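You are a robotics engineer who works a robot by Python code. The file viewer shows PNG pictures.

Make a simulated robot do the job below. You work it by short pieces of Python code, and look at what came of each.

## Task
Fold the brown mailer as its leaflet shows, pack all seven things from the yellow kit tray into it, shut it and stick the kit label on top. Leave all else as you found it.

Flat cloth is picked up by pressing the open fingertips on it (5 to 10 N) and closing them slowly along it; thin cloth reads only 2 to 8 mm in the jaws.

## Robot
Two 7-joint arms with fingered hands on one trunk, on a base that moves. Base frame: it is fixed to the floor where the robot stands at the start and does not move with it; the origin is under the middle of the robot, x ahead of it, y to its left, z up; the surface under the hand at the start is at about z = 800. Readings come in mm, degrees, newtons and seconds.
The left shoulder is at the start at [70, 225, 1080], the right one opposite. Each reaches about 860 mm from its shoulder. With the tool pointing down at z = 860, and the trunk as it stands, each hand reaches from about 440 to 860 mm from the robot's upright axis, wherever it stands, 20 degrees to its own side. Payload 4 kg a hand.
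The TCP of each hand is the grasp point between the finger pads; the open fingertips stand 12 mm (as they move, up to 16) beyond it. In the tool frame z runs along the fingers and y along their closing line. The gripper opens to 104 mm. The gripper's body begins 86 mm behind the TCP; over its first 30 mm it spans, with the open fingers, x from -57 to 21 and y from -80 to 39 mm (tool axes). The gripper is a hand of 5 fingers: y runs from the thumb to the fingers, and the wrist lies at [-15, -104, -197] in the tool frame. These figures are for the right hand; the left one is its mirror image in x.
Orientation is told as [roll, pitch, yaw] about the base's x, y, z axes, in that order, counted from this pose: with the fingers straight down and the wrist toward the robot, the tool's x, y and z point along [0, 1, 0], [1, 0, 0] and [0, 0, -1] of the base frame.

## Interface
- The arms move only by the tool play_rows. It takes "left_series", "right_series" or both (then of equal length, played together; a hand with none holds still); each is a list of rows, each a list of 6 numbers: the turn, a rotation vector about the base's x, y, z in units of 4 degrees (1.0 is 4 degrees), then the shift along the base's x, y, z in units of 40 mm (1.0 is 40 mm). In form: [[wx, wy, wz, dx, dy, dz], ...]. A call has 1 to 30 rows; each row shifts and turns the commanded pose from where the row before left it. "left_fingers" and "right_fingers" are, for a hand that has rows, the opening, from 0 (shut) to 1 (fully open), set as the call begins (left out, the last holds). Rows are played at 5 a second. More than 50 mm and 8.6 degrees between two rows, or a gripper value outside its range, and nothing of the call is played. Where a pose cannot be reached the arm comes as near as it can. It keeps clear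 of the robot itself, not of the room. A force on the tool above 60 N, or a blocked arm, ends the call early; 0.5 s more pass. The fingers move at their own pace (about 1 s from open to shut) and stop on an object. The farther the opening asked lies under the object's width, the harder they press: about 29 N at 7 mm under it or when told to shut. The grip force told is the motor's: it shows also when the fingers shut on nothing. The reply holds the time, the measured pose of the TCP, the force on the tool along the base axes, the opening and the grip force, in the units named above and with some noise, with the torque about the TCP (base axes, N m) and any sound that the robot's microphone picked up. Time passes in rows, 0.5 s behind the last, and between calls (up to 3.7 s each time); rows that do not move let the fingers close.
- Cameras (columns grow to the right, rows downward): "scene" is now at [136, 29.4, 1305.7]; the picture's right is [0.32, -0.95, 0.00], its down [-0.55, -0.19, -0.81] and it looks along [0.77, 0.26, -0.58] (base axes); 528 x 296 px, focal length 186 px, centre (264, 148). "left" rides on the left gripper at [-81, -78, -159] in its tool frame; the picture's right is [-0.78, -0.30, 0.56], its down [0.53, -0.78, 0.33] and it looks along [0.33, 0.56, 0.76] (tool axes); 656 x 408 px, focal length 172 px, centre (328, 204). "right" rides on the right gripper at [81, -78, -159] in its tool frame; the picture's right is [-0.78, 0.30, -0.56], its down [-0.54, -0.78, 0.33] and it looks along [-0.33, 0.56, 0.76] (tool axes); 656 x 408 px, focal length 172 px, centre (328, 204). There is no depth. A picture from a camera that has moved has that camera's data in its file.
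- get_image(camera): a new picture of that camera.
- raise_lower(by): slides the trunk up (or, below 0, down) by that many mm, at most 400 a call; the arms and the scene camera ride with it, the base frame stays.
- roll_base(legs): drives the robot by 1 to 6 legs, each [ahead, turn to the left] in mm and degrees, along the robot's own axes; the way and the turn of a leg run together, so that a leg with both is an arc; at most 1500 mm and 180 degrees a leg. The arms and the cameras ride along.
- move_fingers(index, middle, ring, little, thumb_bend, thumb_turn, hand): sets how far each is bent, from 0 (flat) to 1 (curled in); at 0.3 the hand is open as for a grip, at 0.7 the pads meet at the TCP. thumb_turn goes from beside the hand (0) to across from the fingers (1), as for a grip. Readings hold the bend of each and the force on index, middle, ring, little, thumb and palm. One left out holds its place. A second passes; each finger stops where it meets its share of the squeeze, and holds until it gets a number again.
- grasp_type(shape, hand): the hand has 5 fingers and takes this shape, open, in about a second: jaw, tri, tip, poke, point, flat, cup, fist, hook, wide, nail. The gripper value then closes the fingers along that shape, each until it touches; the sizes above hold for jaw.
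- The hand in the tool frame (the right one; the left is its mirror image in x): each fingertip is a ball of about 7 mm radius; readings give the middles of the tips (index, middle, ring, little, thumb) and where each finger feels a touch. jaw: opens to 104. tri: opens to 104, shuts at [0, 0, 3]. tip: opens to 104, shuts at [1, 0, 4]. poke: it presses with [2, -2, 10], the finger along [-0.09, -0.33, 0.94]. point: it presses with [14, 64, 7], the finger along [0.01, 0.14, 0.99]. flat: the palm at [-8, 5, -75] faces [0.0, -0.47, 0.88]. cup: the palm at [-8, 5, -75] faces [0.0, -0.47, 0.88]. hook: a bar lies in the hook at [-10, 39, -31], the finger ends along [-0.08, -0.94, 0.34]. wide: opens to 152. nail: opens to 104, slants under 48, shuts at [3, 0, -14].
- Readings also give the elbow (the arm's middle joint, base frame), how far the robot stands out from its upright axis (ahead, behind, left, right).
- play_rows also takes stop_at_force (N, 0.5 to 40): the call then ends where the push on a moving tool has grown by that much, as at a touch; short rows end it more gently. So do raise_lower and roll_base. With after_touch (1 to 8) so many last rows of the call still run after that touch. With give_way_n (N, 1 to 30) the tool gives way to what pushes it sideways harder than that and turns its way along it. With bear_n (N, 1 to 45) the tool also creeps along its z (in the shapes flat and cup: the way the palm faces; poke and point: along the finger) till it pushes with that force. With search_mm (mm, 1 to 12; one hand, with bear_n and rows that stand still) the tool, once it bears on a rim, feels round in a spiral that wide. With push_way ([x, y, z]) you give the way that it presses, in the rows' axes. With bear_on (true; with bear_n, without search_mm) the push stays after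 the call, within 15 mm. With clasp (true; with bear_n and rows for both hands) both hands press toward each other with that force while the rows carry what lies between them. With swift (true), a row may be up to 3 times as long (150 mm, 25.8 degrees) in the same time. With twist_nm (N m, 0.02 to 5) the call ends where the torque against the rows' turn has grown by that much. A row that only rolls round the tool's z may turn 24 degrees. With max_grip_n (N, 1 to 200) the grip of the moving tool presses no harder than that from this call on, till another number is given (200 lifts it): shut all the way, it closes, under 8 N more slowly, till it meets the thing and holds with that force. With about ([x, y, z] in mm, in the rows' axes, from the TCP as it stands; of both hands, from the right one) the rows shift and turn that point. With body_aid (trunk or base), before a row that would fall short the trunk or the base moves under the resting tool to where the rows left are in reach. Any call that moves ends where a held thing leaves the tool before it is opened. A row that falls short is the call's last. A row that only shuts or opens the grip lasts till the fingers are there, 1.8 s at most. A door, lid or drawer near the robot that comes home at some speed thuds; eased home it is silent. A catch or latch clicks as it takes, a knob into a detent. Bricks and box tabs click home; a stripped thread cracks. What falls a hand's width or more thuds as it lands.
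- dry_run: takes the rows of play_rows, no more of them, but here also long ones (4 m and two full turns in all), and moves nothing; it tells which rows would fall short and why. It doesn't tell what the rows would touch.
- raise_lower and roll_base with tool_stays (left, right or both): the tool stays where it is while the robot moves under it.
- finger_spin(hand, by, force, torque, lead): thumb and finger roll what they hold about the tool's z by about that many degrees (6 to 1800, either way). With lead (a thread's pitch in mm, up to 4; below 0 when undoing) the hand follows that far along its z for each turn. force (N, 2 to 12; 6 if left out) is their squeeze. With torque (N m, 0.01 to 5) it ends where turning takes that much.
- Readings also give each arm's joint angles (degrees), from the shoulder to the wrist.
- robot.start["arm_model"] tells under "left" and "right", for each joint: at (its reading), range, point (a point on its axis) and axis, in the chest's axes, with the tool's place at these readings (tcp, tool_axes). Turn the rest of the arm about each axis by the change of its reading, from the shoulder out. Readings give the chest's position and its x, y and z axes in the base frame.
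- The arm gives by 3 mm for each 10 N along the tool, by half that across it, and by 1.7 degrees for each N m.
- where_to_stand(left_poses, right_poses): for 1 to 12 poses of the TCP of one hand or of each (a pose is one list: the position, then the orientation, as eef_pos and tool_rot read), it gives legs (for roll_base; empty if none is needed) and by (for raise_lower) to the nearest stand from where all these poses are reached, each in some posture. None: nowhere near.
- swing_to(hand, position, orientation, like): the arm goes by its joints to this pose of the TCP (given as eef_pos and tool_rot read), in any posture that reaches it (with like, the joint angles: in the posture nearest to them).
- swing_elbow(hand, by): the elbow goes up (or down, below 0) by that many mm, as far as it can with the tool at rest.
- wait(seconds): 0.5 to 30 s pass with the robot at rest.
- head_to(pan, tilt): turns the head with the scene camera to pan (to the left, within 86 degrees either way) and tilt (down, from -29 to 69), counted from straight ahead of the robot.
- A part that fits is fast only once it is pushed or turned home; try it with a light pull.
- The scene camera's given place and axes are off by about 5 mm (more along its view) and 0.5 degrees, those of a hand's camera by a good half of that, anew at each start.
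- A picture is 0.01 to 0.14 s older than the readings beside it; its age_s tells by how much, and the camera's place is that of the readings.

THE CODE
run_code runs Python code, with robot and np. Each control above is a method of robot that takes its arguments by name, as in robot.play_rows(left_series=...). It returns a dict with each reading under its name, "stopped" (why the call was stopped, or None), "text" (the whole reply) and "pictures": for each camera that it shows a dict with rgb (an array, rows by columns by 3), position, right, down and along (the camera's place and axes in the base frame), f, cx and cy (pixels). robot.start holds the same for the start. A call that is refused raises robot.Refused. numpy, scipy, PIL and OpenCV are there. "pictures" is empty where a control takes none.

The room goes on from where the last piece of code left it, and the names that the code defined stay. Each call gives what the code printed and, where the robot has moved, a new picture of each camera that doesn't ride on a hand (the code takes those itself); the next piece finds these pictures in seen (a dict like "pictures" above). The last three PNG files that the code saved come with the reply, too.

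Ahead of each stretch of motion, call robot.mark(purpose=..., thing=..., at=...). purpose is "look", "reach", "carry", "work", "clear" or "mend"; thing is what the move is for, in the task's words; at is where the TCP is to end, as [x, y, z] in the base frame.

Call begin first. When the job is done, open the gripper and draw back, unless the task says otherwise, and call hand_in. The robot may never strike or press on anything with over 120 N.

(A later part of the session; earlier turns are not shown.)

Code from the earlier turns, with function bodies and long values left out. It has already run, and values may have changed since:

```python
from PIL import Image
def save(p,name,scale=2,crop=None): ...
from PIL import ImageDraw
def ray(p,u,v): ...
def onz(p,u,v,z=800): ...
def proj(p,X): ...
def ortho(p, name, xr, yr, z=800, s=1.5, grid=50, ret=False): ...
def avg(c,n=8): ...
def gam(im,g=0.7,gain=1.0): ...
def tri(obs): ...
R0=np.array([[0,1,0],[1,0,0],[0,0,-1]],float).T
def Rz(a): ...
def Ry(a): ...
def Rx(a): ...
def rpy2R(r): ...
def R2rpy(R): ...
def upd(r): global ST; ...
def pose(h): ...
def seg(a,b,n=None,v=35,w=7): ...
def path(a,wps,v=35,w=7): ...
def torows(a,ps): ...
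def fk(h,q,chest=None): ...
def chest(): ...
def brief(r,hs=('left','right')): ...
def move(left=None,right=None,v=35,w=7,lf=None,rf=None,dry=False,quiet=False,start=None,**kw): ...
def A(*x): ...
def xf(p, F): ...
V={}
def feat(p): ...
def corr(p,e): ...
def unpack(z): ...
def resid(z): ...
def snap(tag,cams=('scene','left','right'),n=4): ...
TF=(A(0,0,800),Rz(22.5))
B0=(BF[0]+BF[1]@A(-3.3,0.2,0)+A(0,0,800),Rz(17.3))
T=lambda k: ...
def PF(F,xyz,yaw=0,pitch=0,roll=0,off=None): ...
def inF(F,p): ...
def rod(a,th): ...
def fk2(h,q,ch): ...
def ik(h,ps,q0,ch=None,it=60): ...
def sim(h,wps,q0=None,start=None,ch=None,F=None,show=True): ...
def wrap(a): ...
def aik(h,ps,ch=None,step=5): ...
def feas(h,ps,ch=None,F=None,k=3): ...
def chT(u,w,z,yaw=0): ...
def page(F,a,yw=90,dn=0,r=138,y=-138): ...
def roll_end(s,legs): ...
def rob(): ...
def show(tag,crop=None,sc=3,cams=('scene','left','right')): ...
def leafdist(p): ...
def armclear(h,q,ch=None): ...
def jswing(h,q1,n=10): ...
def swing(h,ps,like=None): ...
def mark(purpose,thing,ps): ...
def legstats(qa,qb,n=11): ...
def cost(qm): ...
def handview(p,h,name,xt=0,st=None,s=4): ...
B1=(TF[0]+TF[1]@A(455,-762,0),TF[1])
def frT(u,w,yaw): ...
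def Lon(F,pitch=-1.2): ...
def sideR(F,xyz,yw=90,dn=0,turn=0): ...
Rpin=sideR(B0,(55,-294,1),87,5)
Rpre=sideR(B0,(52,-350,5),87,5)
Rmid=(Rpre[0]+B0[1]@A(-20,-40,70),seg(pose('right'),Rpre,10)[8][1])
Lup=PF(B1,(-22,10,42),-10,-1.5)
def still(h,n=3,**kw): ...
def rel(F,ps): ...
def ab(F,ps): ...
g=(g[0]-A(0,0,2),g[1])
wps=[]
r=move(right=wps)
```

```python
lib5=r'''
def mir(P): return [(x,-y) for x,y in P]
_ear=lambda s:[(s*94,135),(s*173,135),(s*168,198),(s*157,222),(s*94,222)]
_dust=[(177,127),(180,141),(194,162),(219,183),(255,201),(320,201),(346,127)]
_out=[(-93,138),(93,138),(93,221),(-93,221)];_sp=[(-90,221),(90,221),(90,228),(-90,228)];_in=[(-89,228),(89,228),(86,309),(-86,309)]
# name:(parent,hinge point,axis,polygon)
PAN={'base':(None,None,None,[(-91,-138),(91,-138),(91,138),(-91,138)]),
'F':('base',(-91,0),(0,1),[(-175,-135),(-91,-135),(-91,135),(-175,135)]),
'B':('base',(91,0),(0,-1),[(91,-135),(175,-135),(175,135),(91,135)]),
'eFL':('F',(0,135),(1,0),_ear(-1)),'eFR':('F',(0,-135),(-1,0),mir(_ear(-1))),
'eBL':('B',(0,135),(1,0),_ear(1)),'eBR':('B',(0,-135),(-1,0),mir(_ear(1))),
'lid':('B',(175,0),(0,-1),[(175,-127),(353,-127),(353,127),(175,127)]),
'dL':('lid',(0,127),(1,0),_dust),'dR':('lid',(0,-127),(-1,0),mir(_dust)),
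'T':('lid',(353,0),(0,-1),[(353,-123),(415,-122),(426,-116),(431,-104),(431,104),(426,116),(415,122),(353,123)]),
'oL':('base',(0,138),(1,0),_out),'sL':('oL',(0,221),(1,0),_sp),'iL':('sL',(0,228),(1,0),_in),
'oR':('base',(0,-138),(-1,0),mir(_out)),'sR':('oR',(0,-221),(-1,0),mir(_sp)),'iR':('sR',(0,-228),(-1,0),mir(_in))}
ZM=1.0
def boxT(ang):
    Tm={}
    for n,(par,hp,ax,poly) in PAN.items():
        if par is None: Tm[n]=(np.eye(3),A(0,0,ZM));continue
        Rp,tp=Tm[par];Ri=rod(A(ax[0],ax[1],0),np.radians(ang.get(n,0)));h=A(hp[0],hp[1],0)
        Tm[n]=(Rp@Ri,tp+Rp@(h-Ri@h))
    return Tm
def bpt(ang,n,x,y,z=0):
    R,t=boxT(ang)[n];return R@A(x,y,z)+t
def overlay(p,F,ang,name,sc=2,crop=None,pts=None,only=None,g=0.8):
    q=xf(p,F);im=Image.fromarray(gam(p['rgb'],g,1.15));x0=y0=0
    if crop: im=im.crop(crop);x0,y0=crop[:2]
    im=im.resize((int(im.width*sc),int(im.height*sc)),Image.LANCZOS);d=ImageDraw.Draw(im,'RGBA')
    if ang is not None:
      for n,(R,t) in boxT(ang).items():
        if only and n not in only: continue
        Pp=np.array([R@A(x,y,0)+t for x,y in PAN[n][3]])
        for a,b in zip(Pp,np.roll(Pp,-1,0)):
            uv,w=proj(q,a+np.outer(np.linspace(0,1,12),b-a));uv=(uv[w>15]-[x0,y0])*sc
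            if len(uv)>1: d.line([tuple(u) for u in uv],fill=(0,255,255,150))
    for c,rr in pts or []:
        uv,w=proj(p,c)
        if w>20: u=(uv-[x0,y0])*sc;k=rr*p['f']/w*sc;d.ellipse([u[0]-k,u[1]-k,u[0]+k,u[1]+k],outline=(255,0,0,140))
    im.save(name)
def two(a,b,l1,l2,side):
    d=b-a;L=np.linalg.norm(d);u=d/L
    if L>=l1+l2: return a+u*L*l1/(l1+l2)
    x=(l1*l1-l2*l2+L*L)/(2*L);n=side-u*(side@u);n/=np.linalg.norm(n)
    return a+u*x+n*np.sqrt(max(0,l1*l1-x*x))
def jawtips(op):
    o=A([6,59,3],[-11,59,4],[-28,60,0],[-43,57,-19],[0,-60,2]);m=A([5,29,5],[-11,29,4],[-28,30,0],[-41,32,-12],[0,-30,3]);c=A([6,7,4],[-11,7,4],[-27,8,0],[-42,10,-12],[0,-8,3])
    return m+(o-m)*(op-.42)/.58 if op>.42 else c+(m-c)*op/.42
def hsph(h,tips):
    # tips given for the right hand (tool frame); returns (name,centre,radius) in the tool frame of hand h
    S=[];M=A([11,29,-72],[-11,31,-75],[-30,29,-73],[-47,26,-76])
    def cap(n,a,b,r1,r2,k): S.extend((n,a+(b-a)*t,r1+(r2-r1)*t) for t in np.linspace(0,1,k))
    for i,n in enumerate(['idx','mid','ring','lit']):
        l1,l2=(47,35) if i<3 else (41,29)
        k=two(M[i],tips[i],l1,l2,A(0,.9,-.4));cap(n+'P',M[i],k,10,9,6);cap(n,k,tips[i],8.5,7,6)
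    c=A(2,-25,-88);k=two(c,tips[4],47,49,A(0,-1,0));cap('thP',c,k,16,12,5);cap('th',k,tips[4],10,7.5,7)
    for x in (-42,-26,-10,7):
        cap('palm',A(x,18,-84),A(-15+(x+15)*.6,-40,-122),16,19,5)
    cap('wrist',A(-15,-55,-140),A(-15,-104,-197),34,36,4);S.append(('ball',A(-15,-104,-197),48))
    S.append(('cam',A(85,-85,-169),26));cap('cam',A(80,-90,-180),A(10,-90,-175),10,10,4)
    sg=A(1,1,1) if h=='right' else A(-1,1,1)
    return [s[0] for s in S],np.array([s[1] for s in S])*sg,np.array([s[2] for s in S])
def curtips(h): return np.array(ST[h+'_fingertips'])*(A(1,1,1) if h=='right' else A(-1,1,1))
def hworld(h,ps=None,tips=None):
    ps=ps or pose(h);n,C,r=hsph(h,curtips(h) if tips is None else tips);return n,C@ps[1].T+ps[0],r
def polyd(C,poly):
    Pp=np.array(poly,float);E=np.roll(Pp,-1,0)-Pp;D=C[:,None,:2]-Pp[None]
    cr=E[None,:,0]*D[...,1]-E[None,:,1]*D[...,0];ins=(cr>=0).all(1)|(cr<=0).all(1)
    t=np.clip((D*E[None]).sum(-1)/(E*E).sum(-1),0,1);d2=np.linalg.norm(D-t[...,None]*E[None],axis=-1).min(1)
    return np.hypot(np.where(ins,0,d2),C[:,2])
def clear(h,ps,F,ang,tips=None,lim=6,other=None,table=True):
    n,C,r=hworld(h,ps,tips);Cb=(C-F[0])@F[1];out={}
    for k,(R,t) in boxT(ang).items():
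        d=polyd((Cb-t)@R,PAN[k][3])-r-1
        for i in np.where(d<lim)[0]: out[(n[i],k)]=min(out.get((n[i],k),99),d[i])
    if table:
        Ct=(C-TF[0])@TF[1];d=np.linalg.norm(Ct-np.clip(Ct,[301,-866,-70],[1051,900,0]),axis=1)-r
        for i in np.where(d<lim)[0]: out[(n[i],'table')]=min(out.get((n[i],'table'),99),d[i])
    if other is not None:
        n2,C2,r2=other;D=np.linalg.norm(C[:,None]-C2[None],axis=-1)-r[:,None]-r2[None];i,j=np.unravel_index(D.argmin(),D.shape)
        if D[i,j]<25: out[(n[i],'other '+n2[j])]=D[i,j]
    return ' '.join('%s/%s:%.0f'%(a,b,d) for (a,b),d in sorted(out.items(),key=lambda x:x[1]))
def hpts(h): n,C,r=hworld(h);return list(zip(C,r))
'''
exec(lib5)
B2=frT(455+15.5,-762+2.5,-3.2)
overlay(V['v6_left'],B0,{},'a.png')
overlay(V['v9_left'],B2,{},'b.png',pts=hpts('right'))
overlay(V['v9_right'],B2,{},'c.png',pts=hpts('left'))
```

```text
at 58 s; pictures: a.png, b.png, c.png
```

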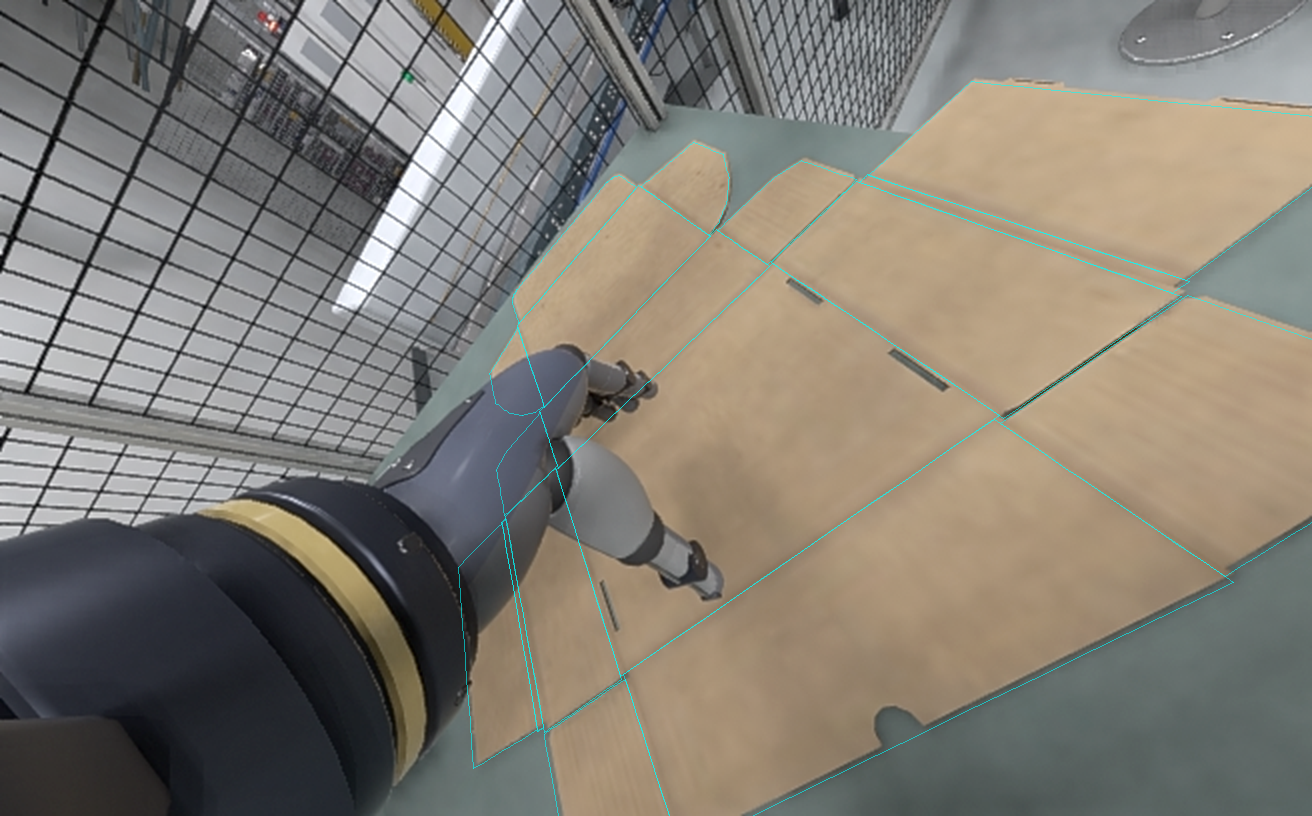

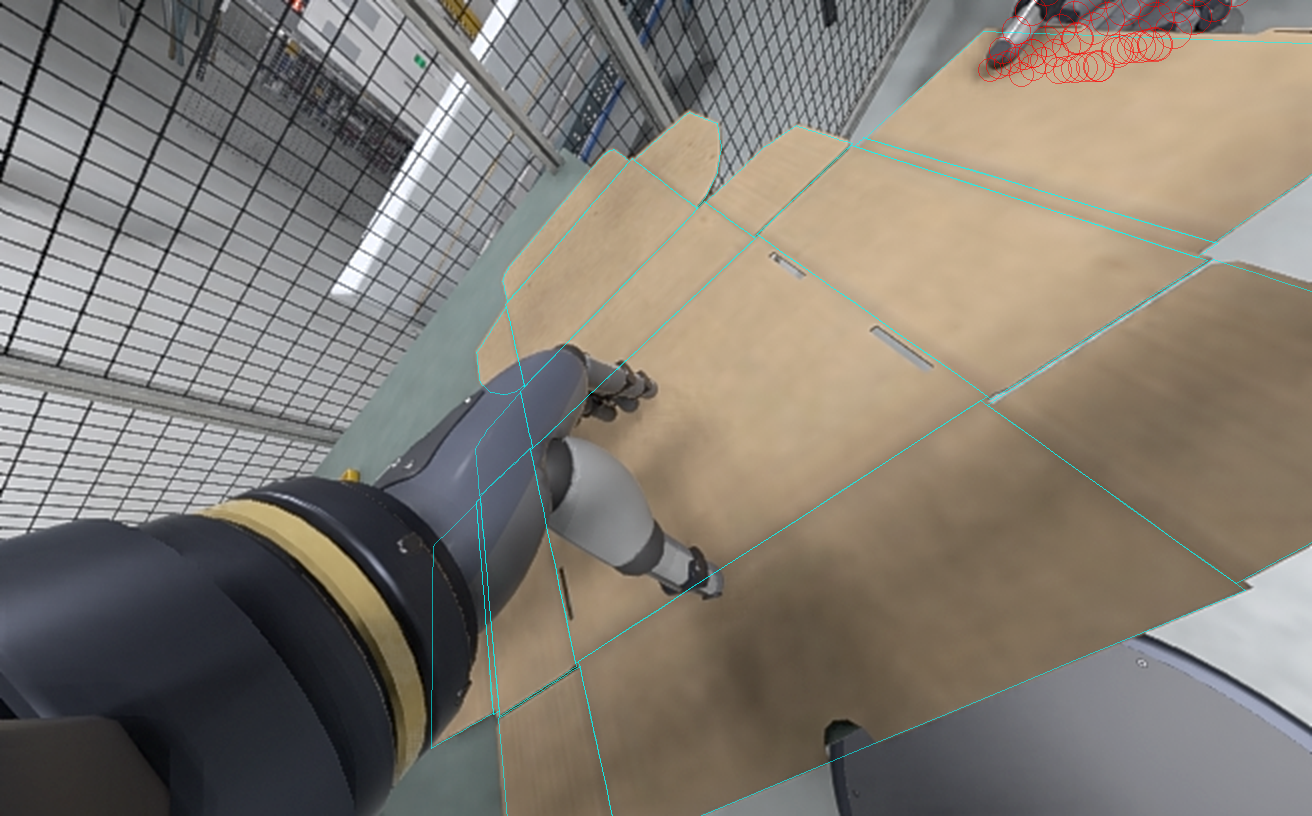

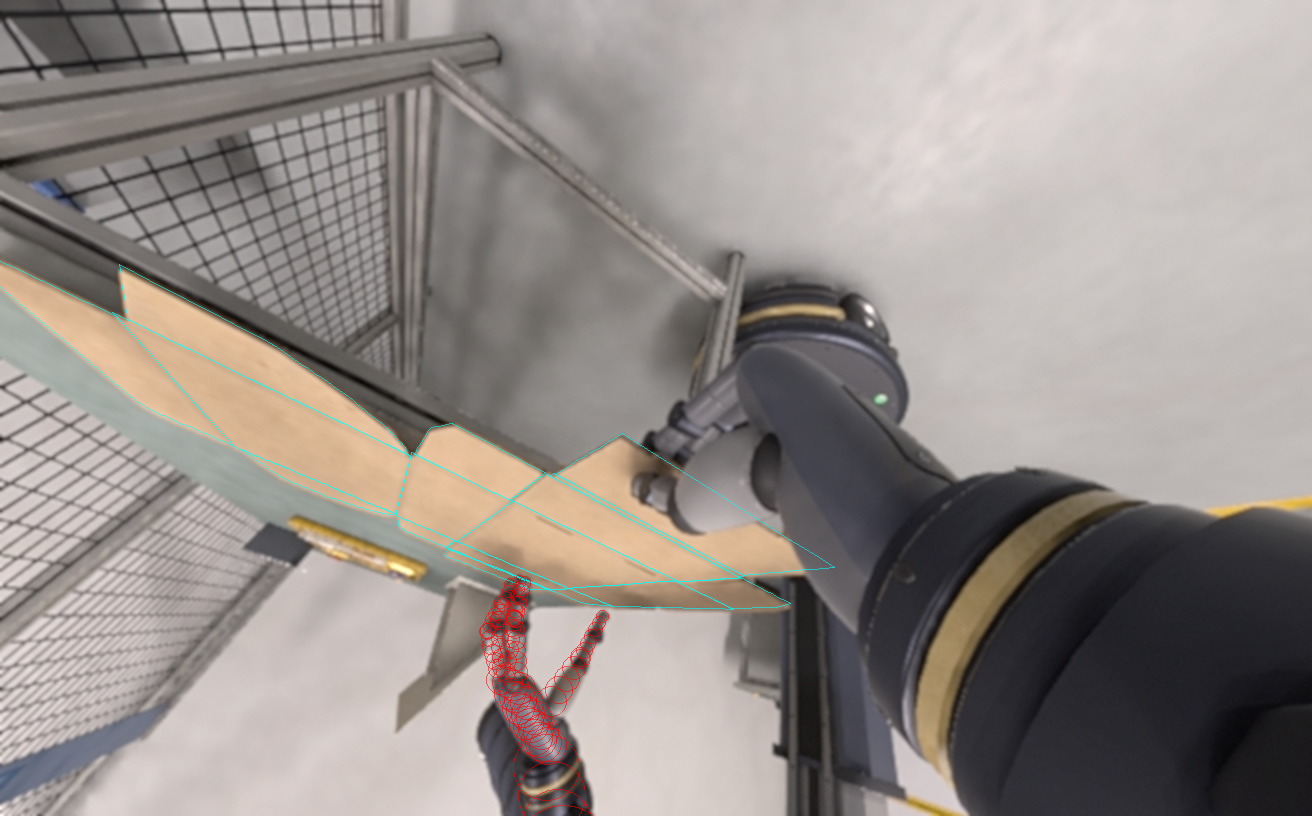

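```python
def backpose(F,a,op=0.22,rho=122,y=-130,gap=0,yw=84,dn=0):
    tips=jawtips(op);turn=a if a<70 else 70+(a-70)*0.6
    R=F[1]@Ry(-turn)@Rz(yw)@Ry(-90+dn)@Rz(180)@R0
    c=F[0]+F[1]@(A(91,y,ZM)+Ry(-a)@A(rho,0,-8-gap))
    return (c-R@tips[1],R)
Lhold=PF(B2,(-28,12,13),-8,-1.5)
print('L',[ (a,clear('left',Lhold,B2,{'B':a},lim=15,table=False)) for a in (110,120,125)])
oth=hworld('left',Lhold)
for a in (0,20,45,70,90,105,120):
    ps=backpose(B2,a);print(a,np.round(inF(B2,ps[0])),clear('right',ps,B2,{'B':a},jawtips(.22),other=oth))
    o,L=aik('right',ps);print('      L=%.0f'%L,len(o))
```

```text
L [(110, 'th/base:0 th/F:2 mid/base:2 idx/base:3 ring/base:5'), (120, 'th/base:0 th/F:2 mid/base:2 idx/base:3 ring/base:5 litP/B:11 litP/lid:11 lit/B:12 lit/lid:12'), (125, 'th/base:0 th/F:2 mid/base:2 idx/base:3 litP/B:4 litP/lid:4 lit/B:4 lit/lid:4 ring/base:5 palm/lid:8 midP/lid:11 ringP/lid:12 ringP/B:12 ring/B:13 ring/lid:15')]
0 [ 224. -135.   12.] palm/eBR:-3 idx/dR:0 mid/dR:0 mid/lid:1 ring/dR:1 idx/lid:1 ring/lid:2 lit/dR:3 litP/eBR:5 lit/eBR:6
      L=633 104
20 [ 212. -135.   56.] palm/eBR:-3 idx/dR:-0 mid/dR:0 mid/lid:1 ring/dR:1 idx/lid:1 ring/lid:2 lit/dR:3 litP/eBR:5 lit/eBR:6
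      L=582 102
45 [ 177. -135.  102.] palm/eBR:-3 mid/dR:-0 idx/dR:0 mid/lid:1 ring/dR:1 idx/lid:1 ring/lid:2 lit/dR:3 litP/eBR:5 lit/eBR:6
      L=522 93
70 [ 126. -135.  129.] palm/eBR:-3 idx/dR:-0 mid/dR:-0 mid/lid:1 ring/dR:1 idx/lid:1 ring/lid:2 lit/dR:3 litP/eBR:5 lit/eBR:6
      L=482 85
90 [  82. -135.  136.] palm/eBR:-5 lit/dR:-1 ring/dR:-1 litP/eBR:-1 mid/dR:0 ring/lid:0 mid/lid:1 idx/dR:2 lit/eBR:3 idx/lid:3 lit/B:4
      L=459 66
105 [  48. -135.  131.] litP/eBR:-5 lit/dR:-5 palm/eBR:-4 ring/dR:-3 ring/lid:-1 mid/dR:-0 mid/lid:1 lit/eBR:1 lit/B:2 idx/dR:4 idx/lid:5
      L=453 55
120 [  17. -135.  118.] lit/dR:-8 litP/eBR:-8 ring/dR:-5 palm/eBR:-2 ring/lid:-2 lit/eBR:-0 mid/dR:-0 mid/lid:1 lit/B:2 idx/dR:6
      L=458 60
at 58 s; pictures: none, as the robot has not moved
```

```python
pR=pose('right');sh=TF[1]@A(-22,0,0)
B2n=(B2[0]+sh,B2[1])
mark('carry','brown mailer',pR[0]+sh)
Lhold=PF(B2n,(-28,12,13),-8,-1.5)
r=move(right=[(pR[0]+sh,pR[1],4)],left=[PF(B2n,(-28,12,19),-8,-1.5)+(4,)],lf=1.0)
mark('work','brown mailer',Lhold)
r=still('left',5,bear_n=8,bear_on=True)
snap('v10',('scene','left'))
ortho(xf(V['v10_left'],B2n),'a.png',(-200,300),(-330,250),z=2,s=2,grid=50)
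print(inF(B2n,pose('left')[0]),inF(TF,ST['left_elbow']))
```

```text
t 59.2 stopped: None
left pos [675.4, -528.5, 820.0] rot [-0.4, -1.3, 11.6] F [0.0, -0.2, 0.0] T [0.0, 0.0, 0.02] open 97.0 grip 0.1 ff [0.0, 0.1, 0.0, 0.0, 0.0, 0.0] elb [457.8, -243.3, 988.9]
right pos [854.4, -786.2, 799.8] rot [-0.2, 84.9, -70.8] F [0.4, 0.4, 0.2] T [0.03, -0.06, -0.09] open 0.0 grip 13.9 ff [8.4, 2.0, 2.8, 1.1, 14.5, 0.0] elb [636.6, -1071.0, 1047.5]
  >> right_touch: [[6.9, -1.4, 3.8], [-11.2, -3.6, 3.1], [-27.3, -1.3, 0.3], [-42.4, -2.2, -12.2], [0.6, -5.4, 3.6]]
  >> left joints allow a turn about the tool's z of: [260.0, -30.0]
  >> right joints allow a turn about the tool's z of: [50.0, -130.0]
t 60.5 stopped: None
left pos [676.1, -527.6, 812.8] rot [-0.2, -1.8, 11.7] F [-2.2, 0.5, 8.1] T [0.1, -0.24, 0.02] open 96.3 grip 0.1 ff [0.1, 6.7, 0.0, 0.0, 1.9, 0.0] elb [448.6, -245.6, 986.7]
  >> left_mean force: [-0.51, -0.02, 3.56]
  >> left_touch: [-, [10.9, 61.1, 11.1], -, -, [-0.1, -60.2, 7.3]]
  >> right_mean force: [0.71, 0.28, 0.03]
  >> right_touch: [[6.0, -2.7, 2.8], [-11.1, -3.1, 2.7], [-27.8, -3.4, 0.7], [-42.1, -1.6, -11.6], [-0.2, -6.1, 2.4]]
  >> left joints allow a turn about the tool's z of: [80.0, -80.0]
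[-26.47  11.87  12.8 ] [ 320.47 -398.58  186.7 ]
at 61 s; pictures: scene, a.png
```

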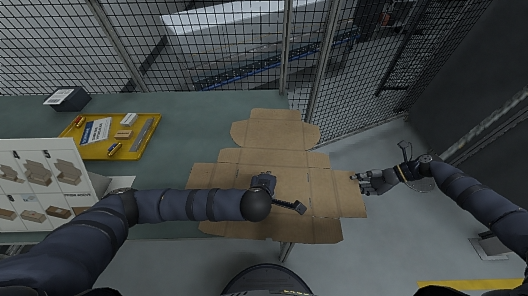

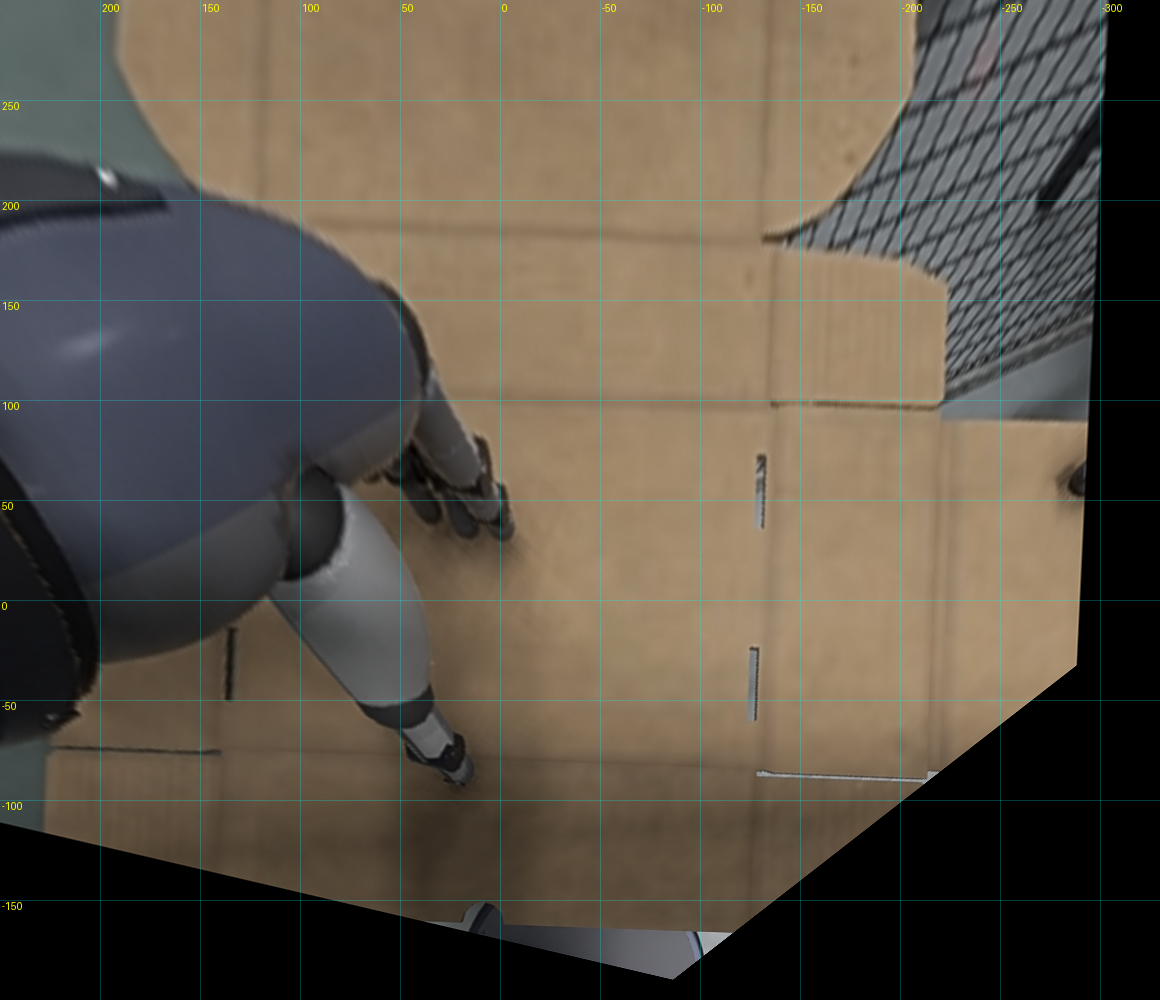

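```python
def sub(F,x,y,yaw): return (F[0]+F[1]@A(x,y,0),F[1]@Rz(yaw))
B3=sub(B2n,11,2.3,-2.2);print(inF(TF,B3[0]))
oth=hworld('left')
bp=lambda a,**k: backpose(B3,a,**{**dict(rho=134,yw=86,y=-129,op=.25),**k})
for a in (0,20,70,90,105,120):
    ps=bp(a);print(a,np.round(inF(B3,ps[0])),clear('right',ps,B3,{'B':a},jawtips(.25),other=oth,lim=4))
    o,L=aik('right',ps);print('      L=%.0f'%L,len(o))
pR=pose('right')
pin=bp(0,gap=11)
way=[(pR[0]+B3[1]@A(15,-42,0),pR[1]),(B3[0]+B3[1]@A(130,-330,0),pR[1]),(B3[0]+B3[1]@A(222,-262,1),pin[1]),pin]
for ps in path(pR,way,v=12):
    print(np.round(inF(B3,ps[0])),'L=%.0f'%aik('right',ps,step=90)[1],clear('right',ps,B3,{},jawtips(.25),lim=5))
d=move(right=way+[bp(a)+(1,) for a in range(0,121,8)],dry=True)
```

```text
[ 459.61 -757.82    0.  ]
0 [ 236. -134.   13.] idx/dR:-0 mid/dR:-0 mid/lid:0 idx/lid:0 ring/dR:1 ring/lid:2 lit/dR:3
      L=630 104
20 [ 223. -134.   62.] idx/dR:-0 mid/dR:-0 mid/lid:0 idx/lid:0 ring/dR:1 ring/lid:2 lit/dR:3
      L=574 103
70 [ 129. -134.  141.] idx/dR:-0 mid/dR:-0 mid/lid:0 idx/lid:0 ring/dR:1 ring/lid:2 lit/dR:3
      L=458 79
90 [  81. -134.  148.] lit/dR:-1 ring/dR:-1 mid/dR:0 ring/lid:0 mid/lid:0 idx/dR:2 idx/lid:3
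      L=430 66
105 [  44. -134.  143.] lit/dR:-5 ring/dR:-3 ring/lid:-1 mid/dR:0 mid/lid:0 idx/dR:4
      L=421 59
120 [   9. -134.  128.] lit/dR:-8 ring/dR:-5 ring/lid:-2 mid/dR:-0 mid/lid:0
      L=426 56
[  61. -302.   -0.] L=553 
[  64. -313.   -0.] L=561 
[  68. -323.   -0.] L=568 
[  72. -334.   -0.] L=576 
[  83. -333.   -0.] L=584 
[  95. -332.   -0.] L=592 
[ 107. -331.   -0.] L=600 
[ 118. -331.   -0.] L=609 
[ 130. -330.    0.] L=617 
[ 139. -323.    0.] L=621 
[ 148. -316.    0.] L=624 
[ 158. -310.    0.] L=628 
[ 167. -303.    0.] L=632 
[ 176. -296.    0.] L=636 
[ 185. -289.    1.] L=640 
[ 194. -282.    1.] L=644 
[ 204. -276.    1.] L=648 
[ 213. -269.    1.] L=652 
[ 222. -262.    1.] L=657 
[ 223. -250.    1.] L=654 
[ 224. -239.    1.] L=651 
[ 226. -227.    1.] L=648 
[ 227. -215.    1.] L=646 
[ 228. -204.    1.] L=644 
[ 229. -192.    2.] L=642 
[ 231. -180.    2.] L=640 
[ 232. -169.    2.] L=639 
[ 233. -157.    2.] L=637 
[ 234. -145.    2.] L=636 
[ 236. -134.    2.] L=635 
28 right hand would fall short: row 7, 8 (row 7: joint 4 at its end (1 is at the shoulder); short by 11.0 mm and 1.0 degrees; another posture of the arm reaches the last pose; with body_aid the robot looks for a place from which the rows are in reach)
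right fingertips at the last pose, as now bent (base frame): [[761.0, -648.0, 934.0], [765.0, -646.0, 917.0], [768.0, -648.0, 900.0], [774.0, -657.0, 884.0], [750.0, -652.0, 925.0]]
at 63 s; pictures: scene
```

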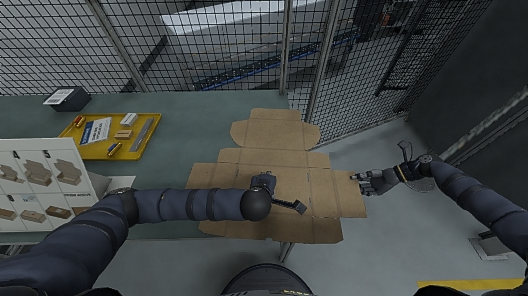

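```python
def mind(h,ps,F,ang,tips,skip=('idx','mid','ring','lit')):
    n,C,r=hworld(h,ps,tips);Cb=(C-F[0])@F[1];m=np.array([x not in skip for x in n]);best=99
    for k,(R,t) in boxT(ang).items(): best=min(best,(polyd((Cb[m]-t)@R,PAN[k][3])-r[m]-1).min())
    return best
for yw in (86,80,74):
  for dn in (0,8):
    for rho,y in ((120,-138),(134,-129),(134,-138),(146,-135)):
        ps=bp(0,yw=yw,dn=dn,rho=rho,y=y);print(yw,dn,rho,y,'clear %.0f'%mind('right',ps,B3,{},jawtips(.25)),'L=%.0f'%aik('right',ps,step=120)[1])
```

```text
86 0 120 -138 clear 0 L=620
86 0 134 -129 clear 7 L=630
86 0 134 -138 clear 10 L=632
86 0 146 -135 clear 8 L=642
86 8 120 -138 clear -2 L=606
86 8 134 -129 clear -1 L=617
86 8 134 -138 clear 2 L=618
86 8 146 -135 clear -1 L=628
80 0 120 -138 clear -8 L=601
80 0 134 -129 clear -1 L=612
80 0 134 -138 clear 3 L=613
80 0 146 -135 clear 9 L=623
80 8 120 -138 clear -8 L=588
80 8 134 -129 clear -2 L=600
80 8 134 -138 clear 1 L=601
80 8 146 -135 clear 1 L=611
74 0 120 -138 clear -11 L=583
74 0 134 -129 clear -9 L=593
74 0 134 -138 clear -6 L=595
74 0 146 -135 clear 3 L=604
74 8 120 -138 clear -11 L=572
74 8 134 -129 clear -9 L=583
74 8 134 -138 clear -7 L=584
74 8 146 -135 clear 2 L=594
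at 63 s; pictures: none, as the robot has not moved
```

```python
bp=lambda a,**k: backpose(B3,a,**{**dict(rho=142,yw=80,dn=2,y=-132,op=.25),**k})
pin=bp(0,gap=11);pR=pose('right')
way=[(pR[0]+B3[1]@A(18,-30,0),pR[1]),sideR(B3,(140,-292,1),74,4),sideR(B3,(222,-212,1),72,3),pin]
ok=True
for ps in path(pR,way,v=14):
    c=clear('right',ps,B3,{},jawtips(.25),lim=4);L=aik('right',ps,step=120)[1];print(np.round(inF(B3,ps[0])),'L=%.0f'%L,c)
    ok&=L<634
d=move(right=way+[bp(a)+(1,) for a in range(0,121,8)],dry=True)
if ok and 'every row' in d['text']:
    mark('reach','brown mailer',pin)
    r=move(right=[pR+(2,)]+way,rf=0.25,v=28)
    print(inF(B3,pose('right')[0]),r['right_fingertips'],r['right_joint angles'])
    snap('v11');overlay(V['v11_left'],B3,{},'a.png',pts=hpts('right'));overlay(V['v11_right'],B3,{},'b.png')
```

```text
[  63. -302.   -0.] L=554 
[  69. -312.   -0.] L=563 
[  75. -322.   -0.] L=573 
[  86. -317.    0.] L=571 
[  97. -312.    0.] L=569 
[ 107. -307.    0.] L=567 
[ 118. -302.    1.] L=565 
[ 129. -297.    1.] L=563 
[ 140. -292.    1.] L=561 
[ 149. -283.    1.] L=563 
[ 158. -274.    1.] L=566 
[ 167. -265.    1.] L=570 
[ 176. -256.    1.] L=573 
[ 186. -248.    1.] L=577 
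[ 195. -239.    1.] L=581 
[ 204. -230.    1.] L=585 
[ 213. -221.    1.] L=589 
[ 222. -212.    1.] L=594 
[ 226. -200.    1.] L=598 
[ 229. -187.    1.] L=602 
[ 233. -175.    2.] L=606 
[ 236. -162.    2.] L=611 
[ 240. -150.    2.] L=616 
[ 243. -137.    2.] L=621 
27 every row is in reach
right fingertips at the last pose, as now bent (base frame): [[759.0, -653.0, 941.0], [762.0, -650.0, 924.0], [764.0, -650.0, 908.0], [770.0, -657.0, 890.0], [748.0, -656.0, 932.0]]
t 69.6 stopped: None
right pos [986.2, -584.7, 800.7] rot [-4.7, 88.0, -87.3] F [0.3, 0.6, -0.2] T [-0.03, 0.0, -0.01] open 26.2 grip 0.2 ff [0.1, 0.1, 0.0, 0.1, 0.0, 0.1] elb [723.2, -882.6, 1020.8]
  >> left_touch: [-, [11.3, 61.9, 12.3], -, -, [-2.6, -61.3, 8.2]]
  >> right joints allow a turn about the tool's z of: [10.0, -100.0]
[ 241.79 -137.63    0.7 ] [[5.8, 20.8, 4.0], [-11.0, 19.4, 4.5], [-26.7, 20.0, 0.0], [-42.1, 23.4, -12.2], [-0.4, -20.8, 3.4]] [48.9, 26.4, -48.0, 36.3, 106.8, -66.4, 86.0]
at 70 s; pictures: scene, a.png, b.png
```

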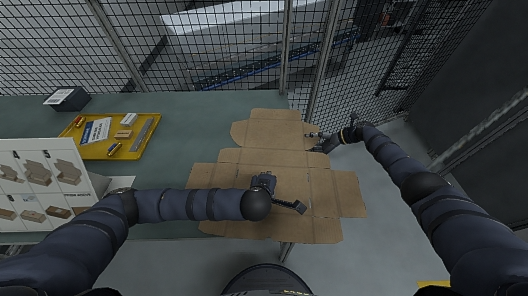

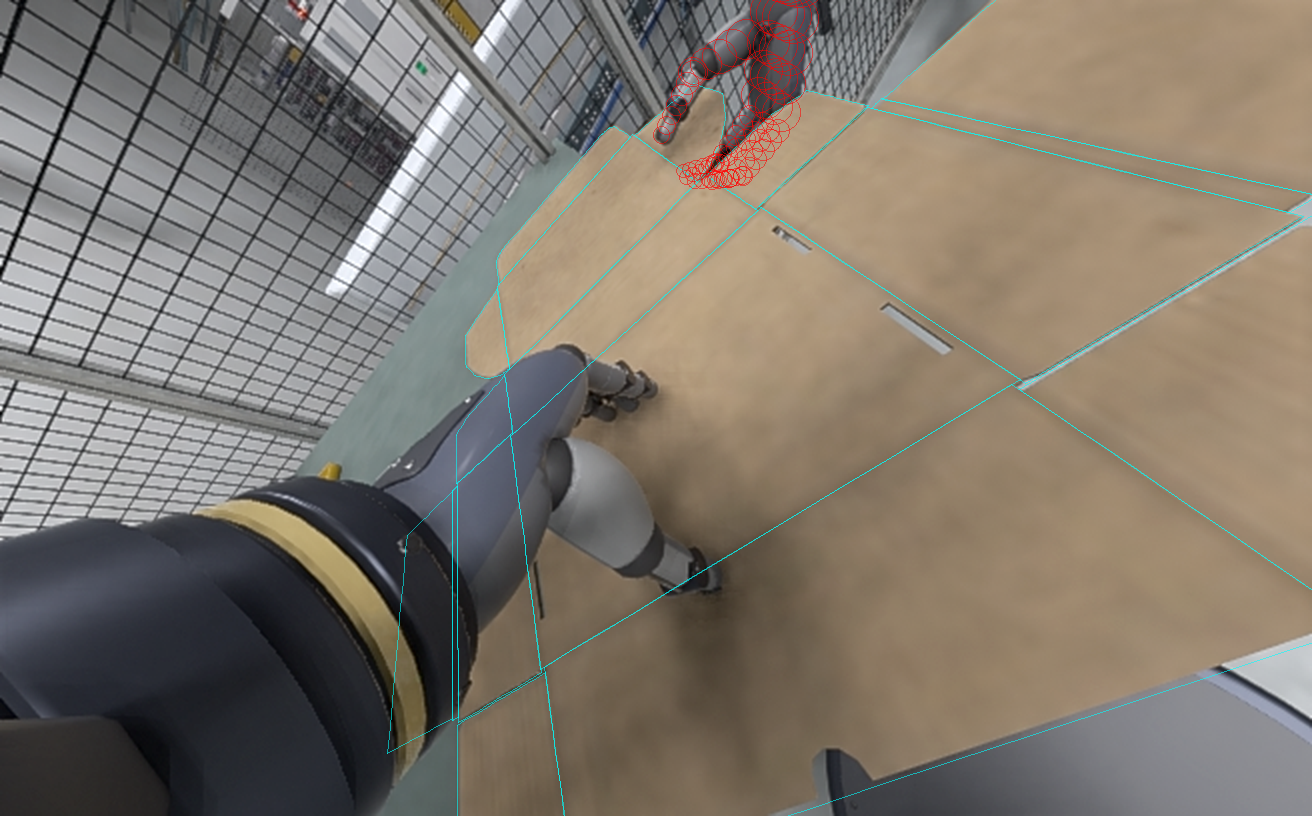

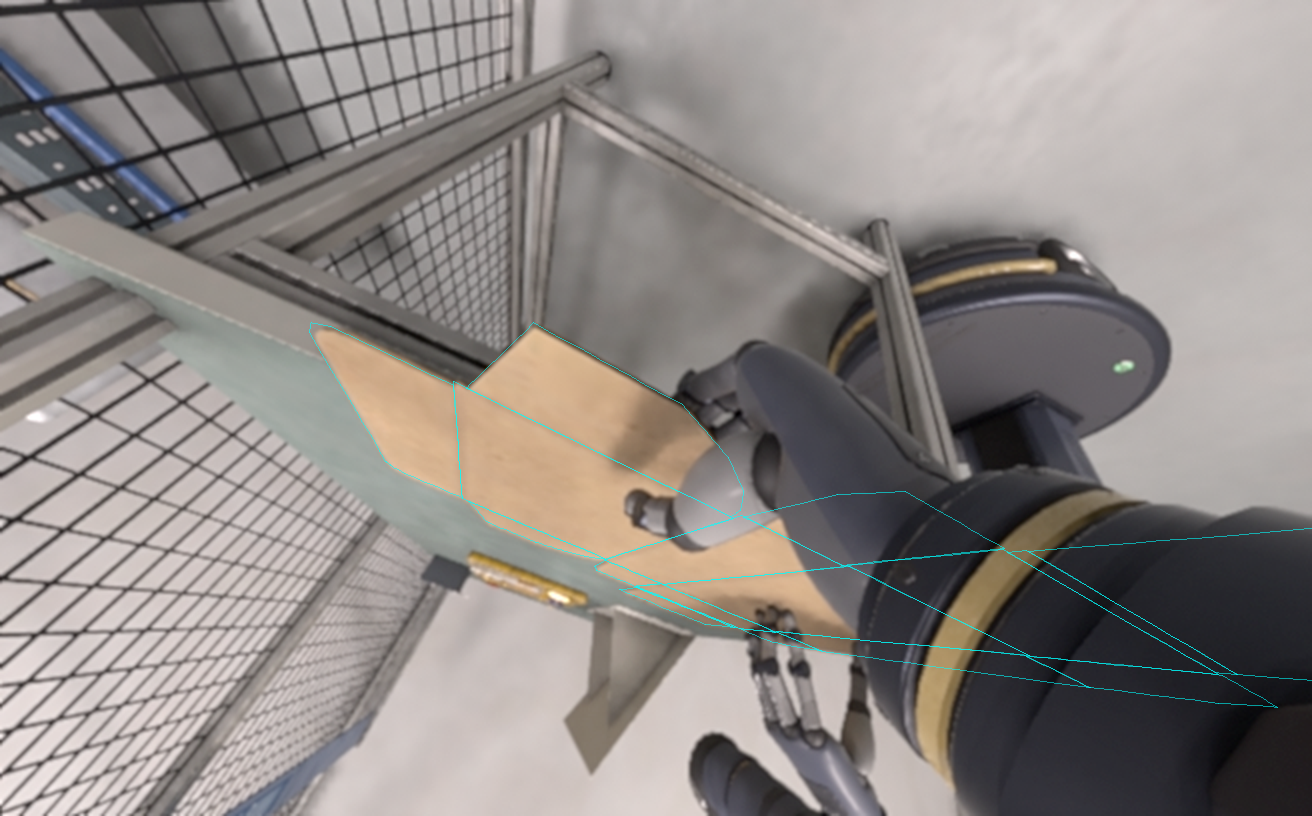

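```python
mark('work','brown mailer',bp(75))
r=move(right=[bp(0)+(1,)]+[bp(a)+(1,) for a in (4,10,17,24,31,38,45,52,59,66,71,75,75,75,75)])
print(ST['left_contact_force'],ST['left_finger forces'])
snap('v12');ang={'B':75}
overlay(V['v12_left'],B3,ang,'a.png');overlay(V['v12_right'],B3,ang,'b.png');overlay(V['v12_scene'],B3,ang,'c.png',sc=6,crop=(160,80,400,260))
```

```text
t 73.8 stopped: None
right pos [870.3, -622.4, 952.5] rot [99.3, 17.3, 14.7] F [2.0, 0.1, -1.4] T [0.01, -0.05, -0.01] open 26.2 grip 0.1 ff [0.0, 0.9, 1.1, 0.0, 0.0, 0.1] elb [551.8, -1013.7, 941.8]
  >> left_mean force: [-0.95, -1.45, 7.83]
  >> left_touch: [-, [11.3, 60.8, 12.0], -, -, [-2.5, -62.5, 6.8]]
  >> right_mean force: [1.99, -0.27, -1.38]
  >> right_touch: [-, [-10.5, 14.6, 4.5], [-27.8, 14.9, -0.2], -, -]
  >> right joints allow a turn about the tool's z of: [160.0, -120.0]
[-0.5, -2.4, 7.3] [0.1, 4.4, 0.0, 0.0, 3.2, 0.0]
at 75 s; pictures: scene, a.png, b.png, c.png
```

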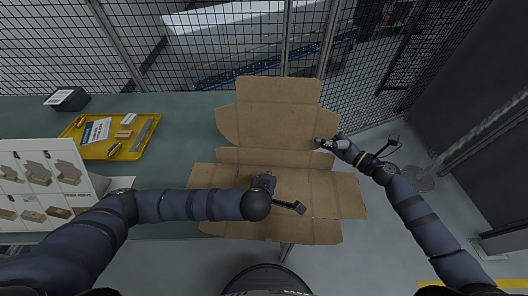

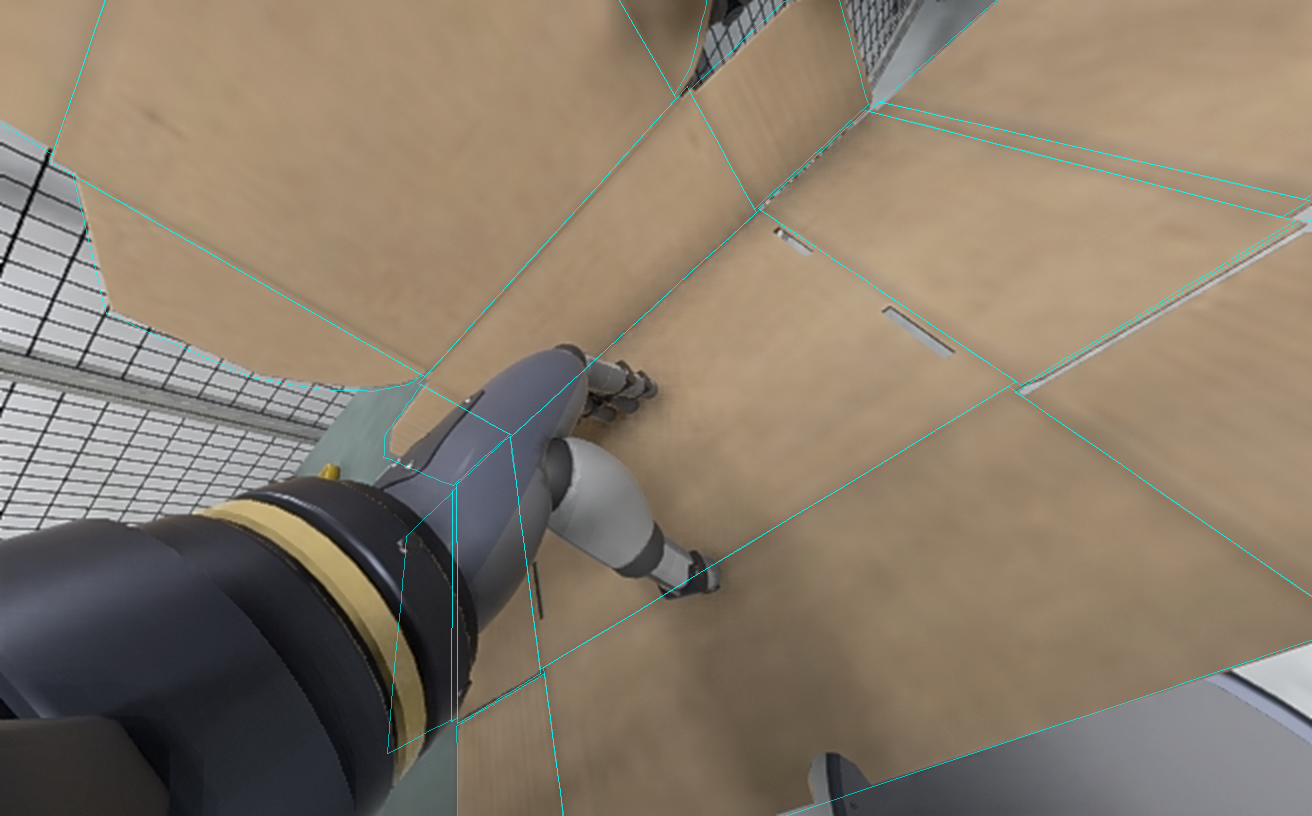

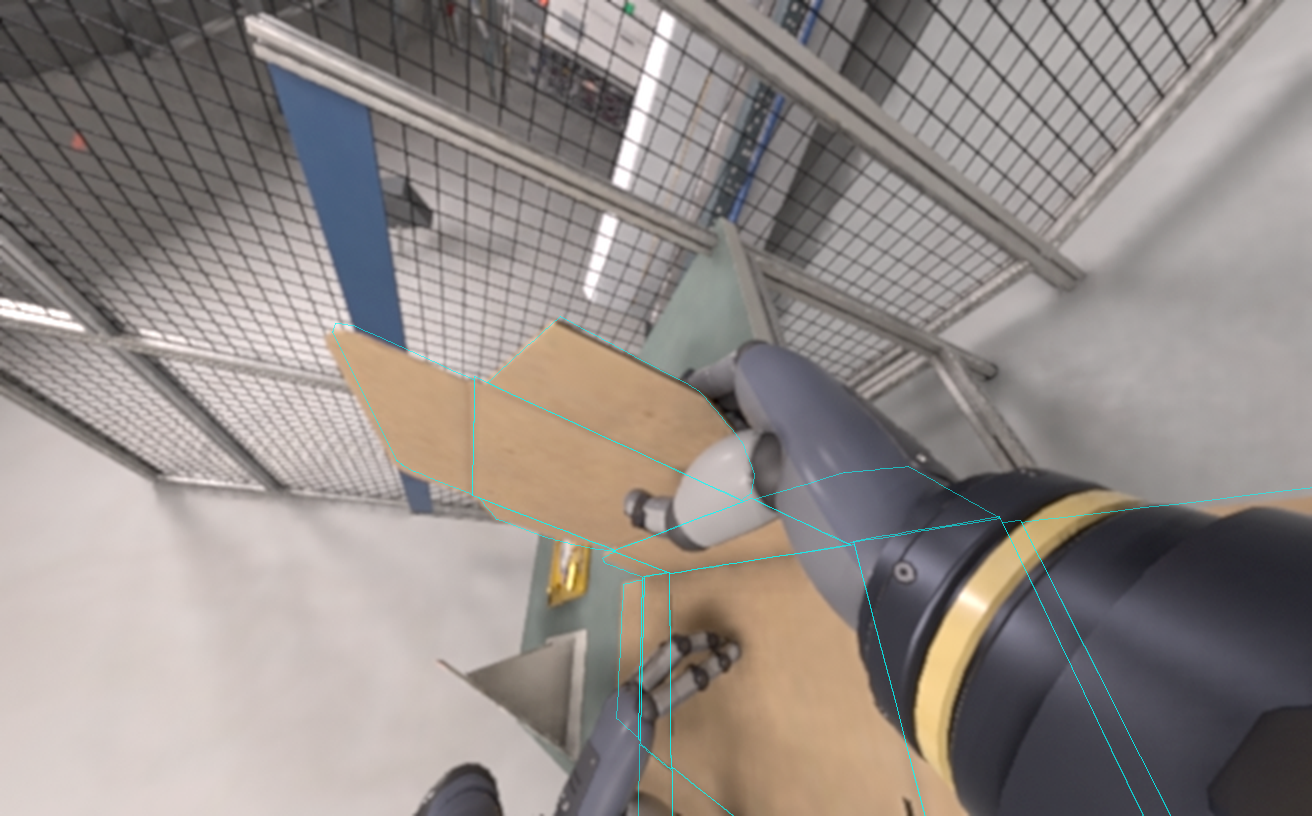

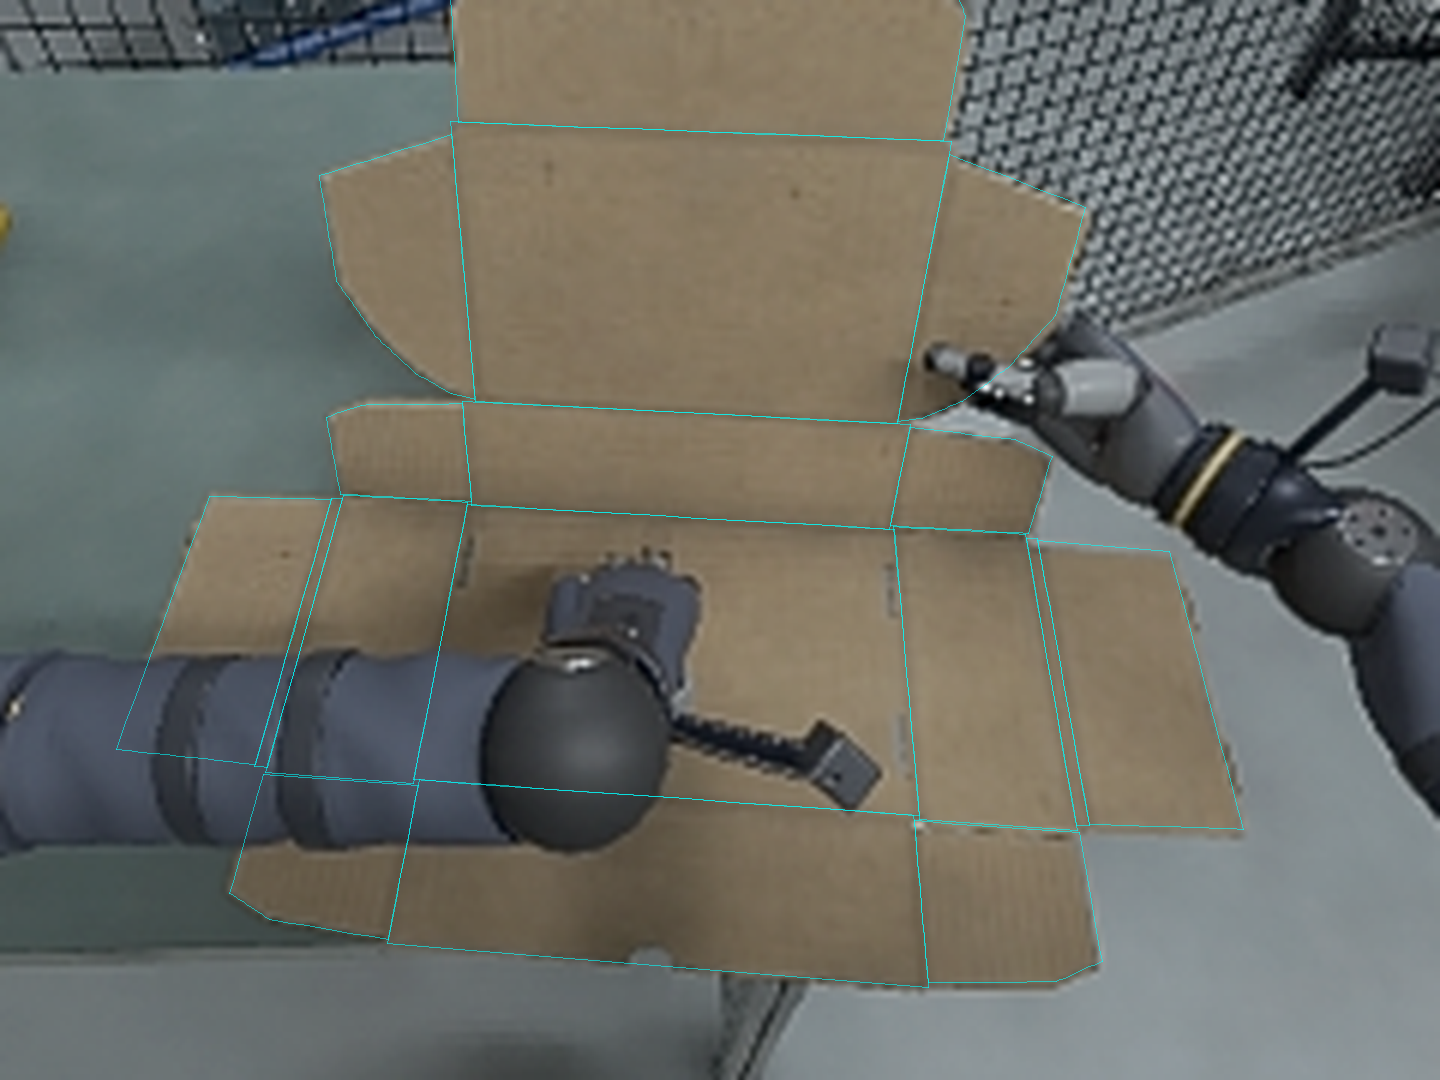

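```python
mark('work','brown mailer',bp(92))
r=move(right=[bp(a)+(1,) for a in (80,87,94,101,107,111,113,113,113,113)]);print(ST['left_contact_force'],ST['left_finger forces'])
snap('v13')
r=move(right=[bp(a)+(1,) for a in (109,103,97,93,92,92,92,92)])
snap('v14')
overlay(V['v13_right'],B3,{'B':115},'a.png');overlay(V['v14_right'],B3,{'B':93},'b.png');overlay(V['v14_scene'],B3,{'B':93},'c.png',sc=5,crop=(160,50,400,260))
```

```text
t 77.0 stopped: None
right pos [774.9, -647.7, 943.0] rot [100.0, -5.7, 15.4] F [2.1, -0.4, 0.2] T [0.0, -0.1, -0.02] open 26.0 grip 0.1 ff [0.1, 0.0, 0.1, 1.6, 0.1, 0.0] elb [440.5, -972.9, 903.8]
  >> left_mean force: [-0.69, -0.62, 7.9]
  >> left_touch: [-, [11.2, 62.0, 10.8], -, -, [-3.6, -61.4, 7.9]]
  >> right_mean force: [1.84, -0.15, 0.2]
  >> right_touch: [-, -, -, [-44.0, 17.9, -11.9], -]
  >> right joints allow a turn about the tool's z of: [200.0, -150.0]
[0.2, -0.8, 7.4] [0.0, 3.6, 0.0, 0.1, 4.1, 0.1]
t 79.8 stopped: None
right pos [826.6, -633.4, 956.0] rot [99.8, 7.0, 14.9] F [1.0, -0.9, 0.0] T [0.04, -0.05, 0.0] open 26.1 grip 0.0 ff [0.0, 0.0, 0.1, 1.1, 0.0, 0.0] elb [497.3, -1004.1, 919.0]
  >> left_mean force: [-0.29, -0.44, 7.82]
  >> left_touch: [-, [10.9, 61.5, 11.7], -, -, [-4.4, -62.4, 8.4]]
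  >> right_mean force: [1.09, 0.44, 0.44]
  >> right_touch: [-, -, -, [-44.1, 17.9, -11.6], -]
  >> right joints allow a turn about the tool's z of: [190.0, -130.0]
at 80 s; pictures: scene, a.png, b.png, c.png
```

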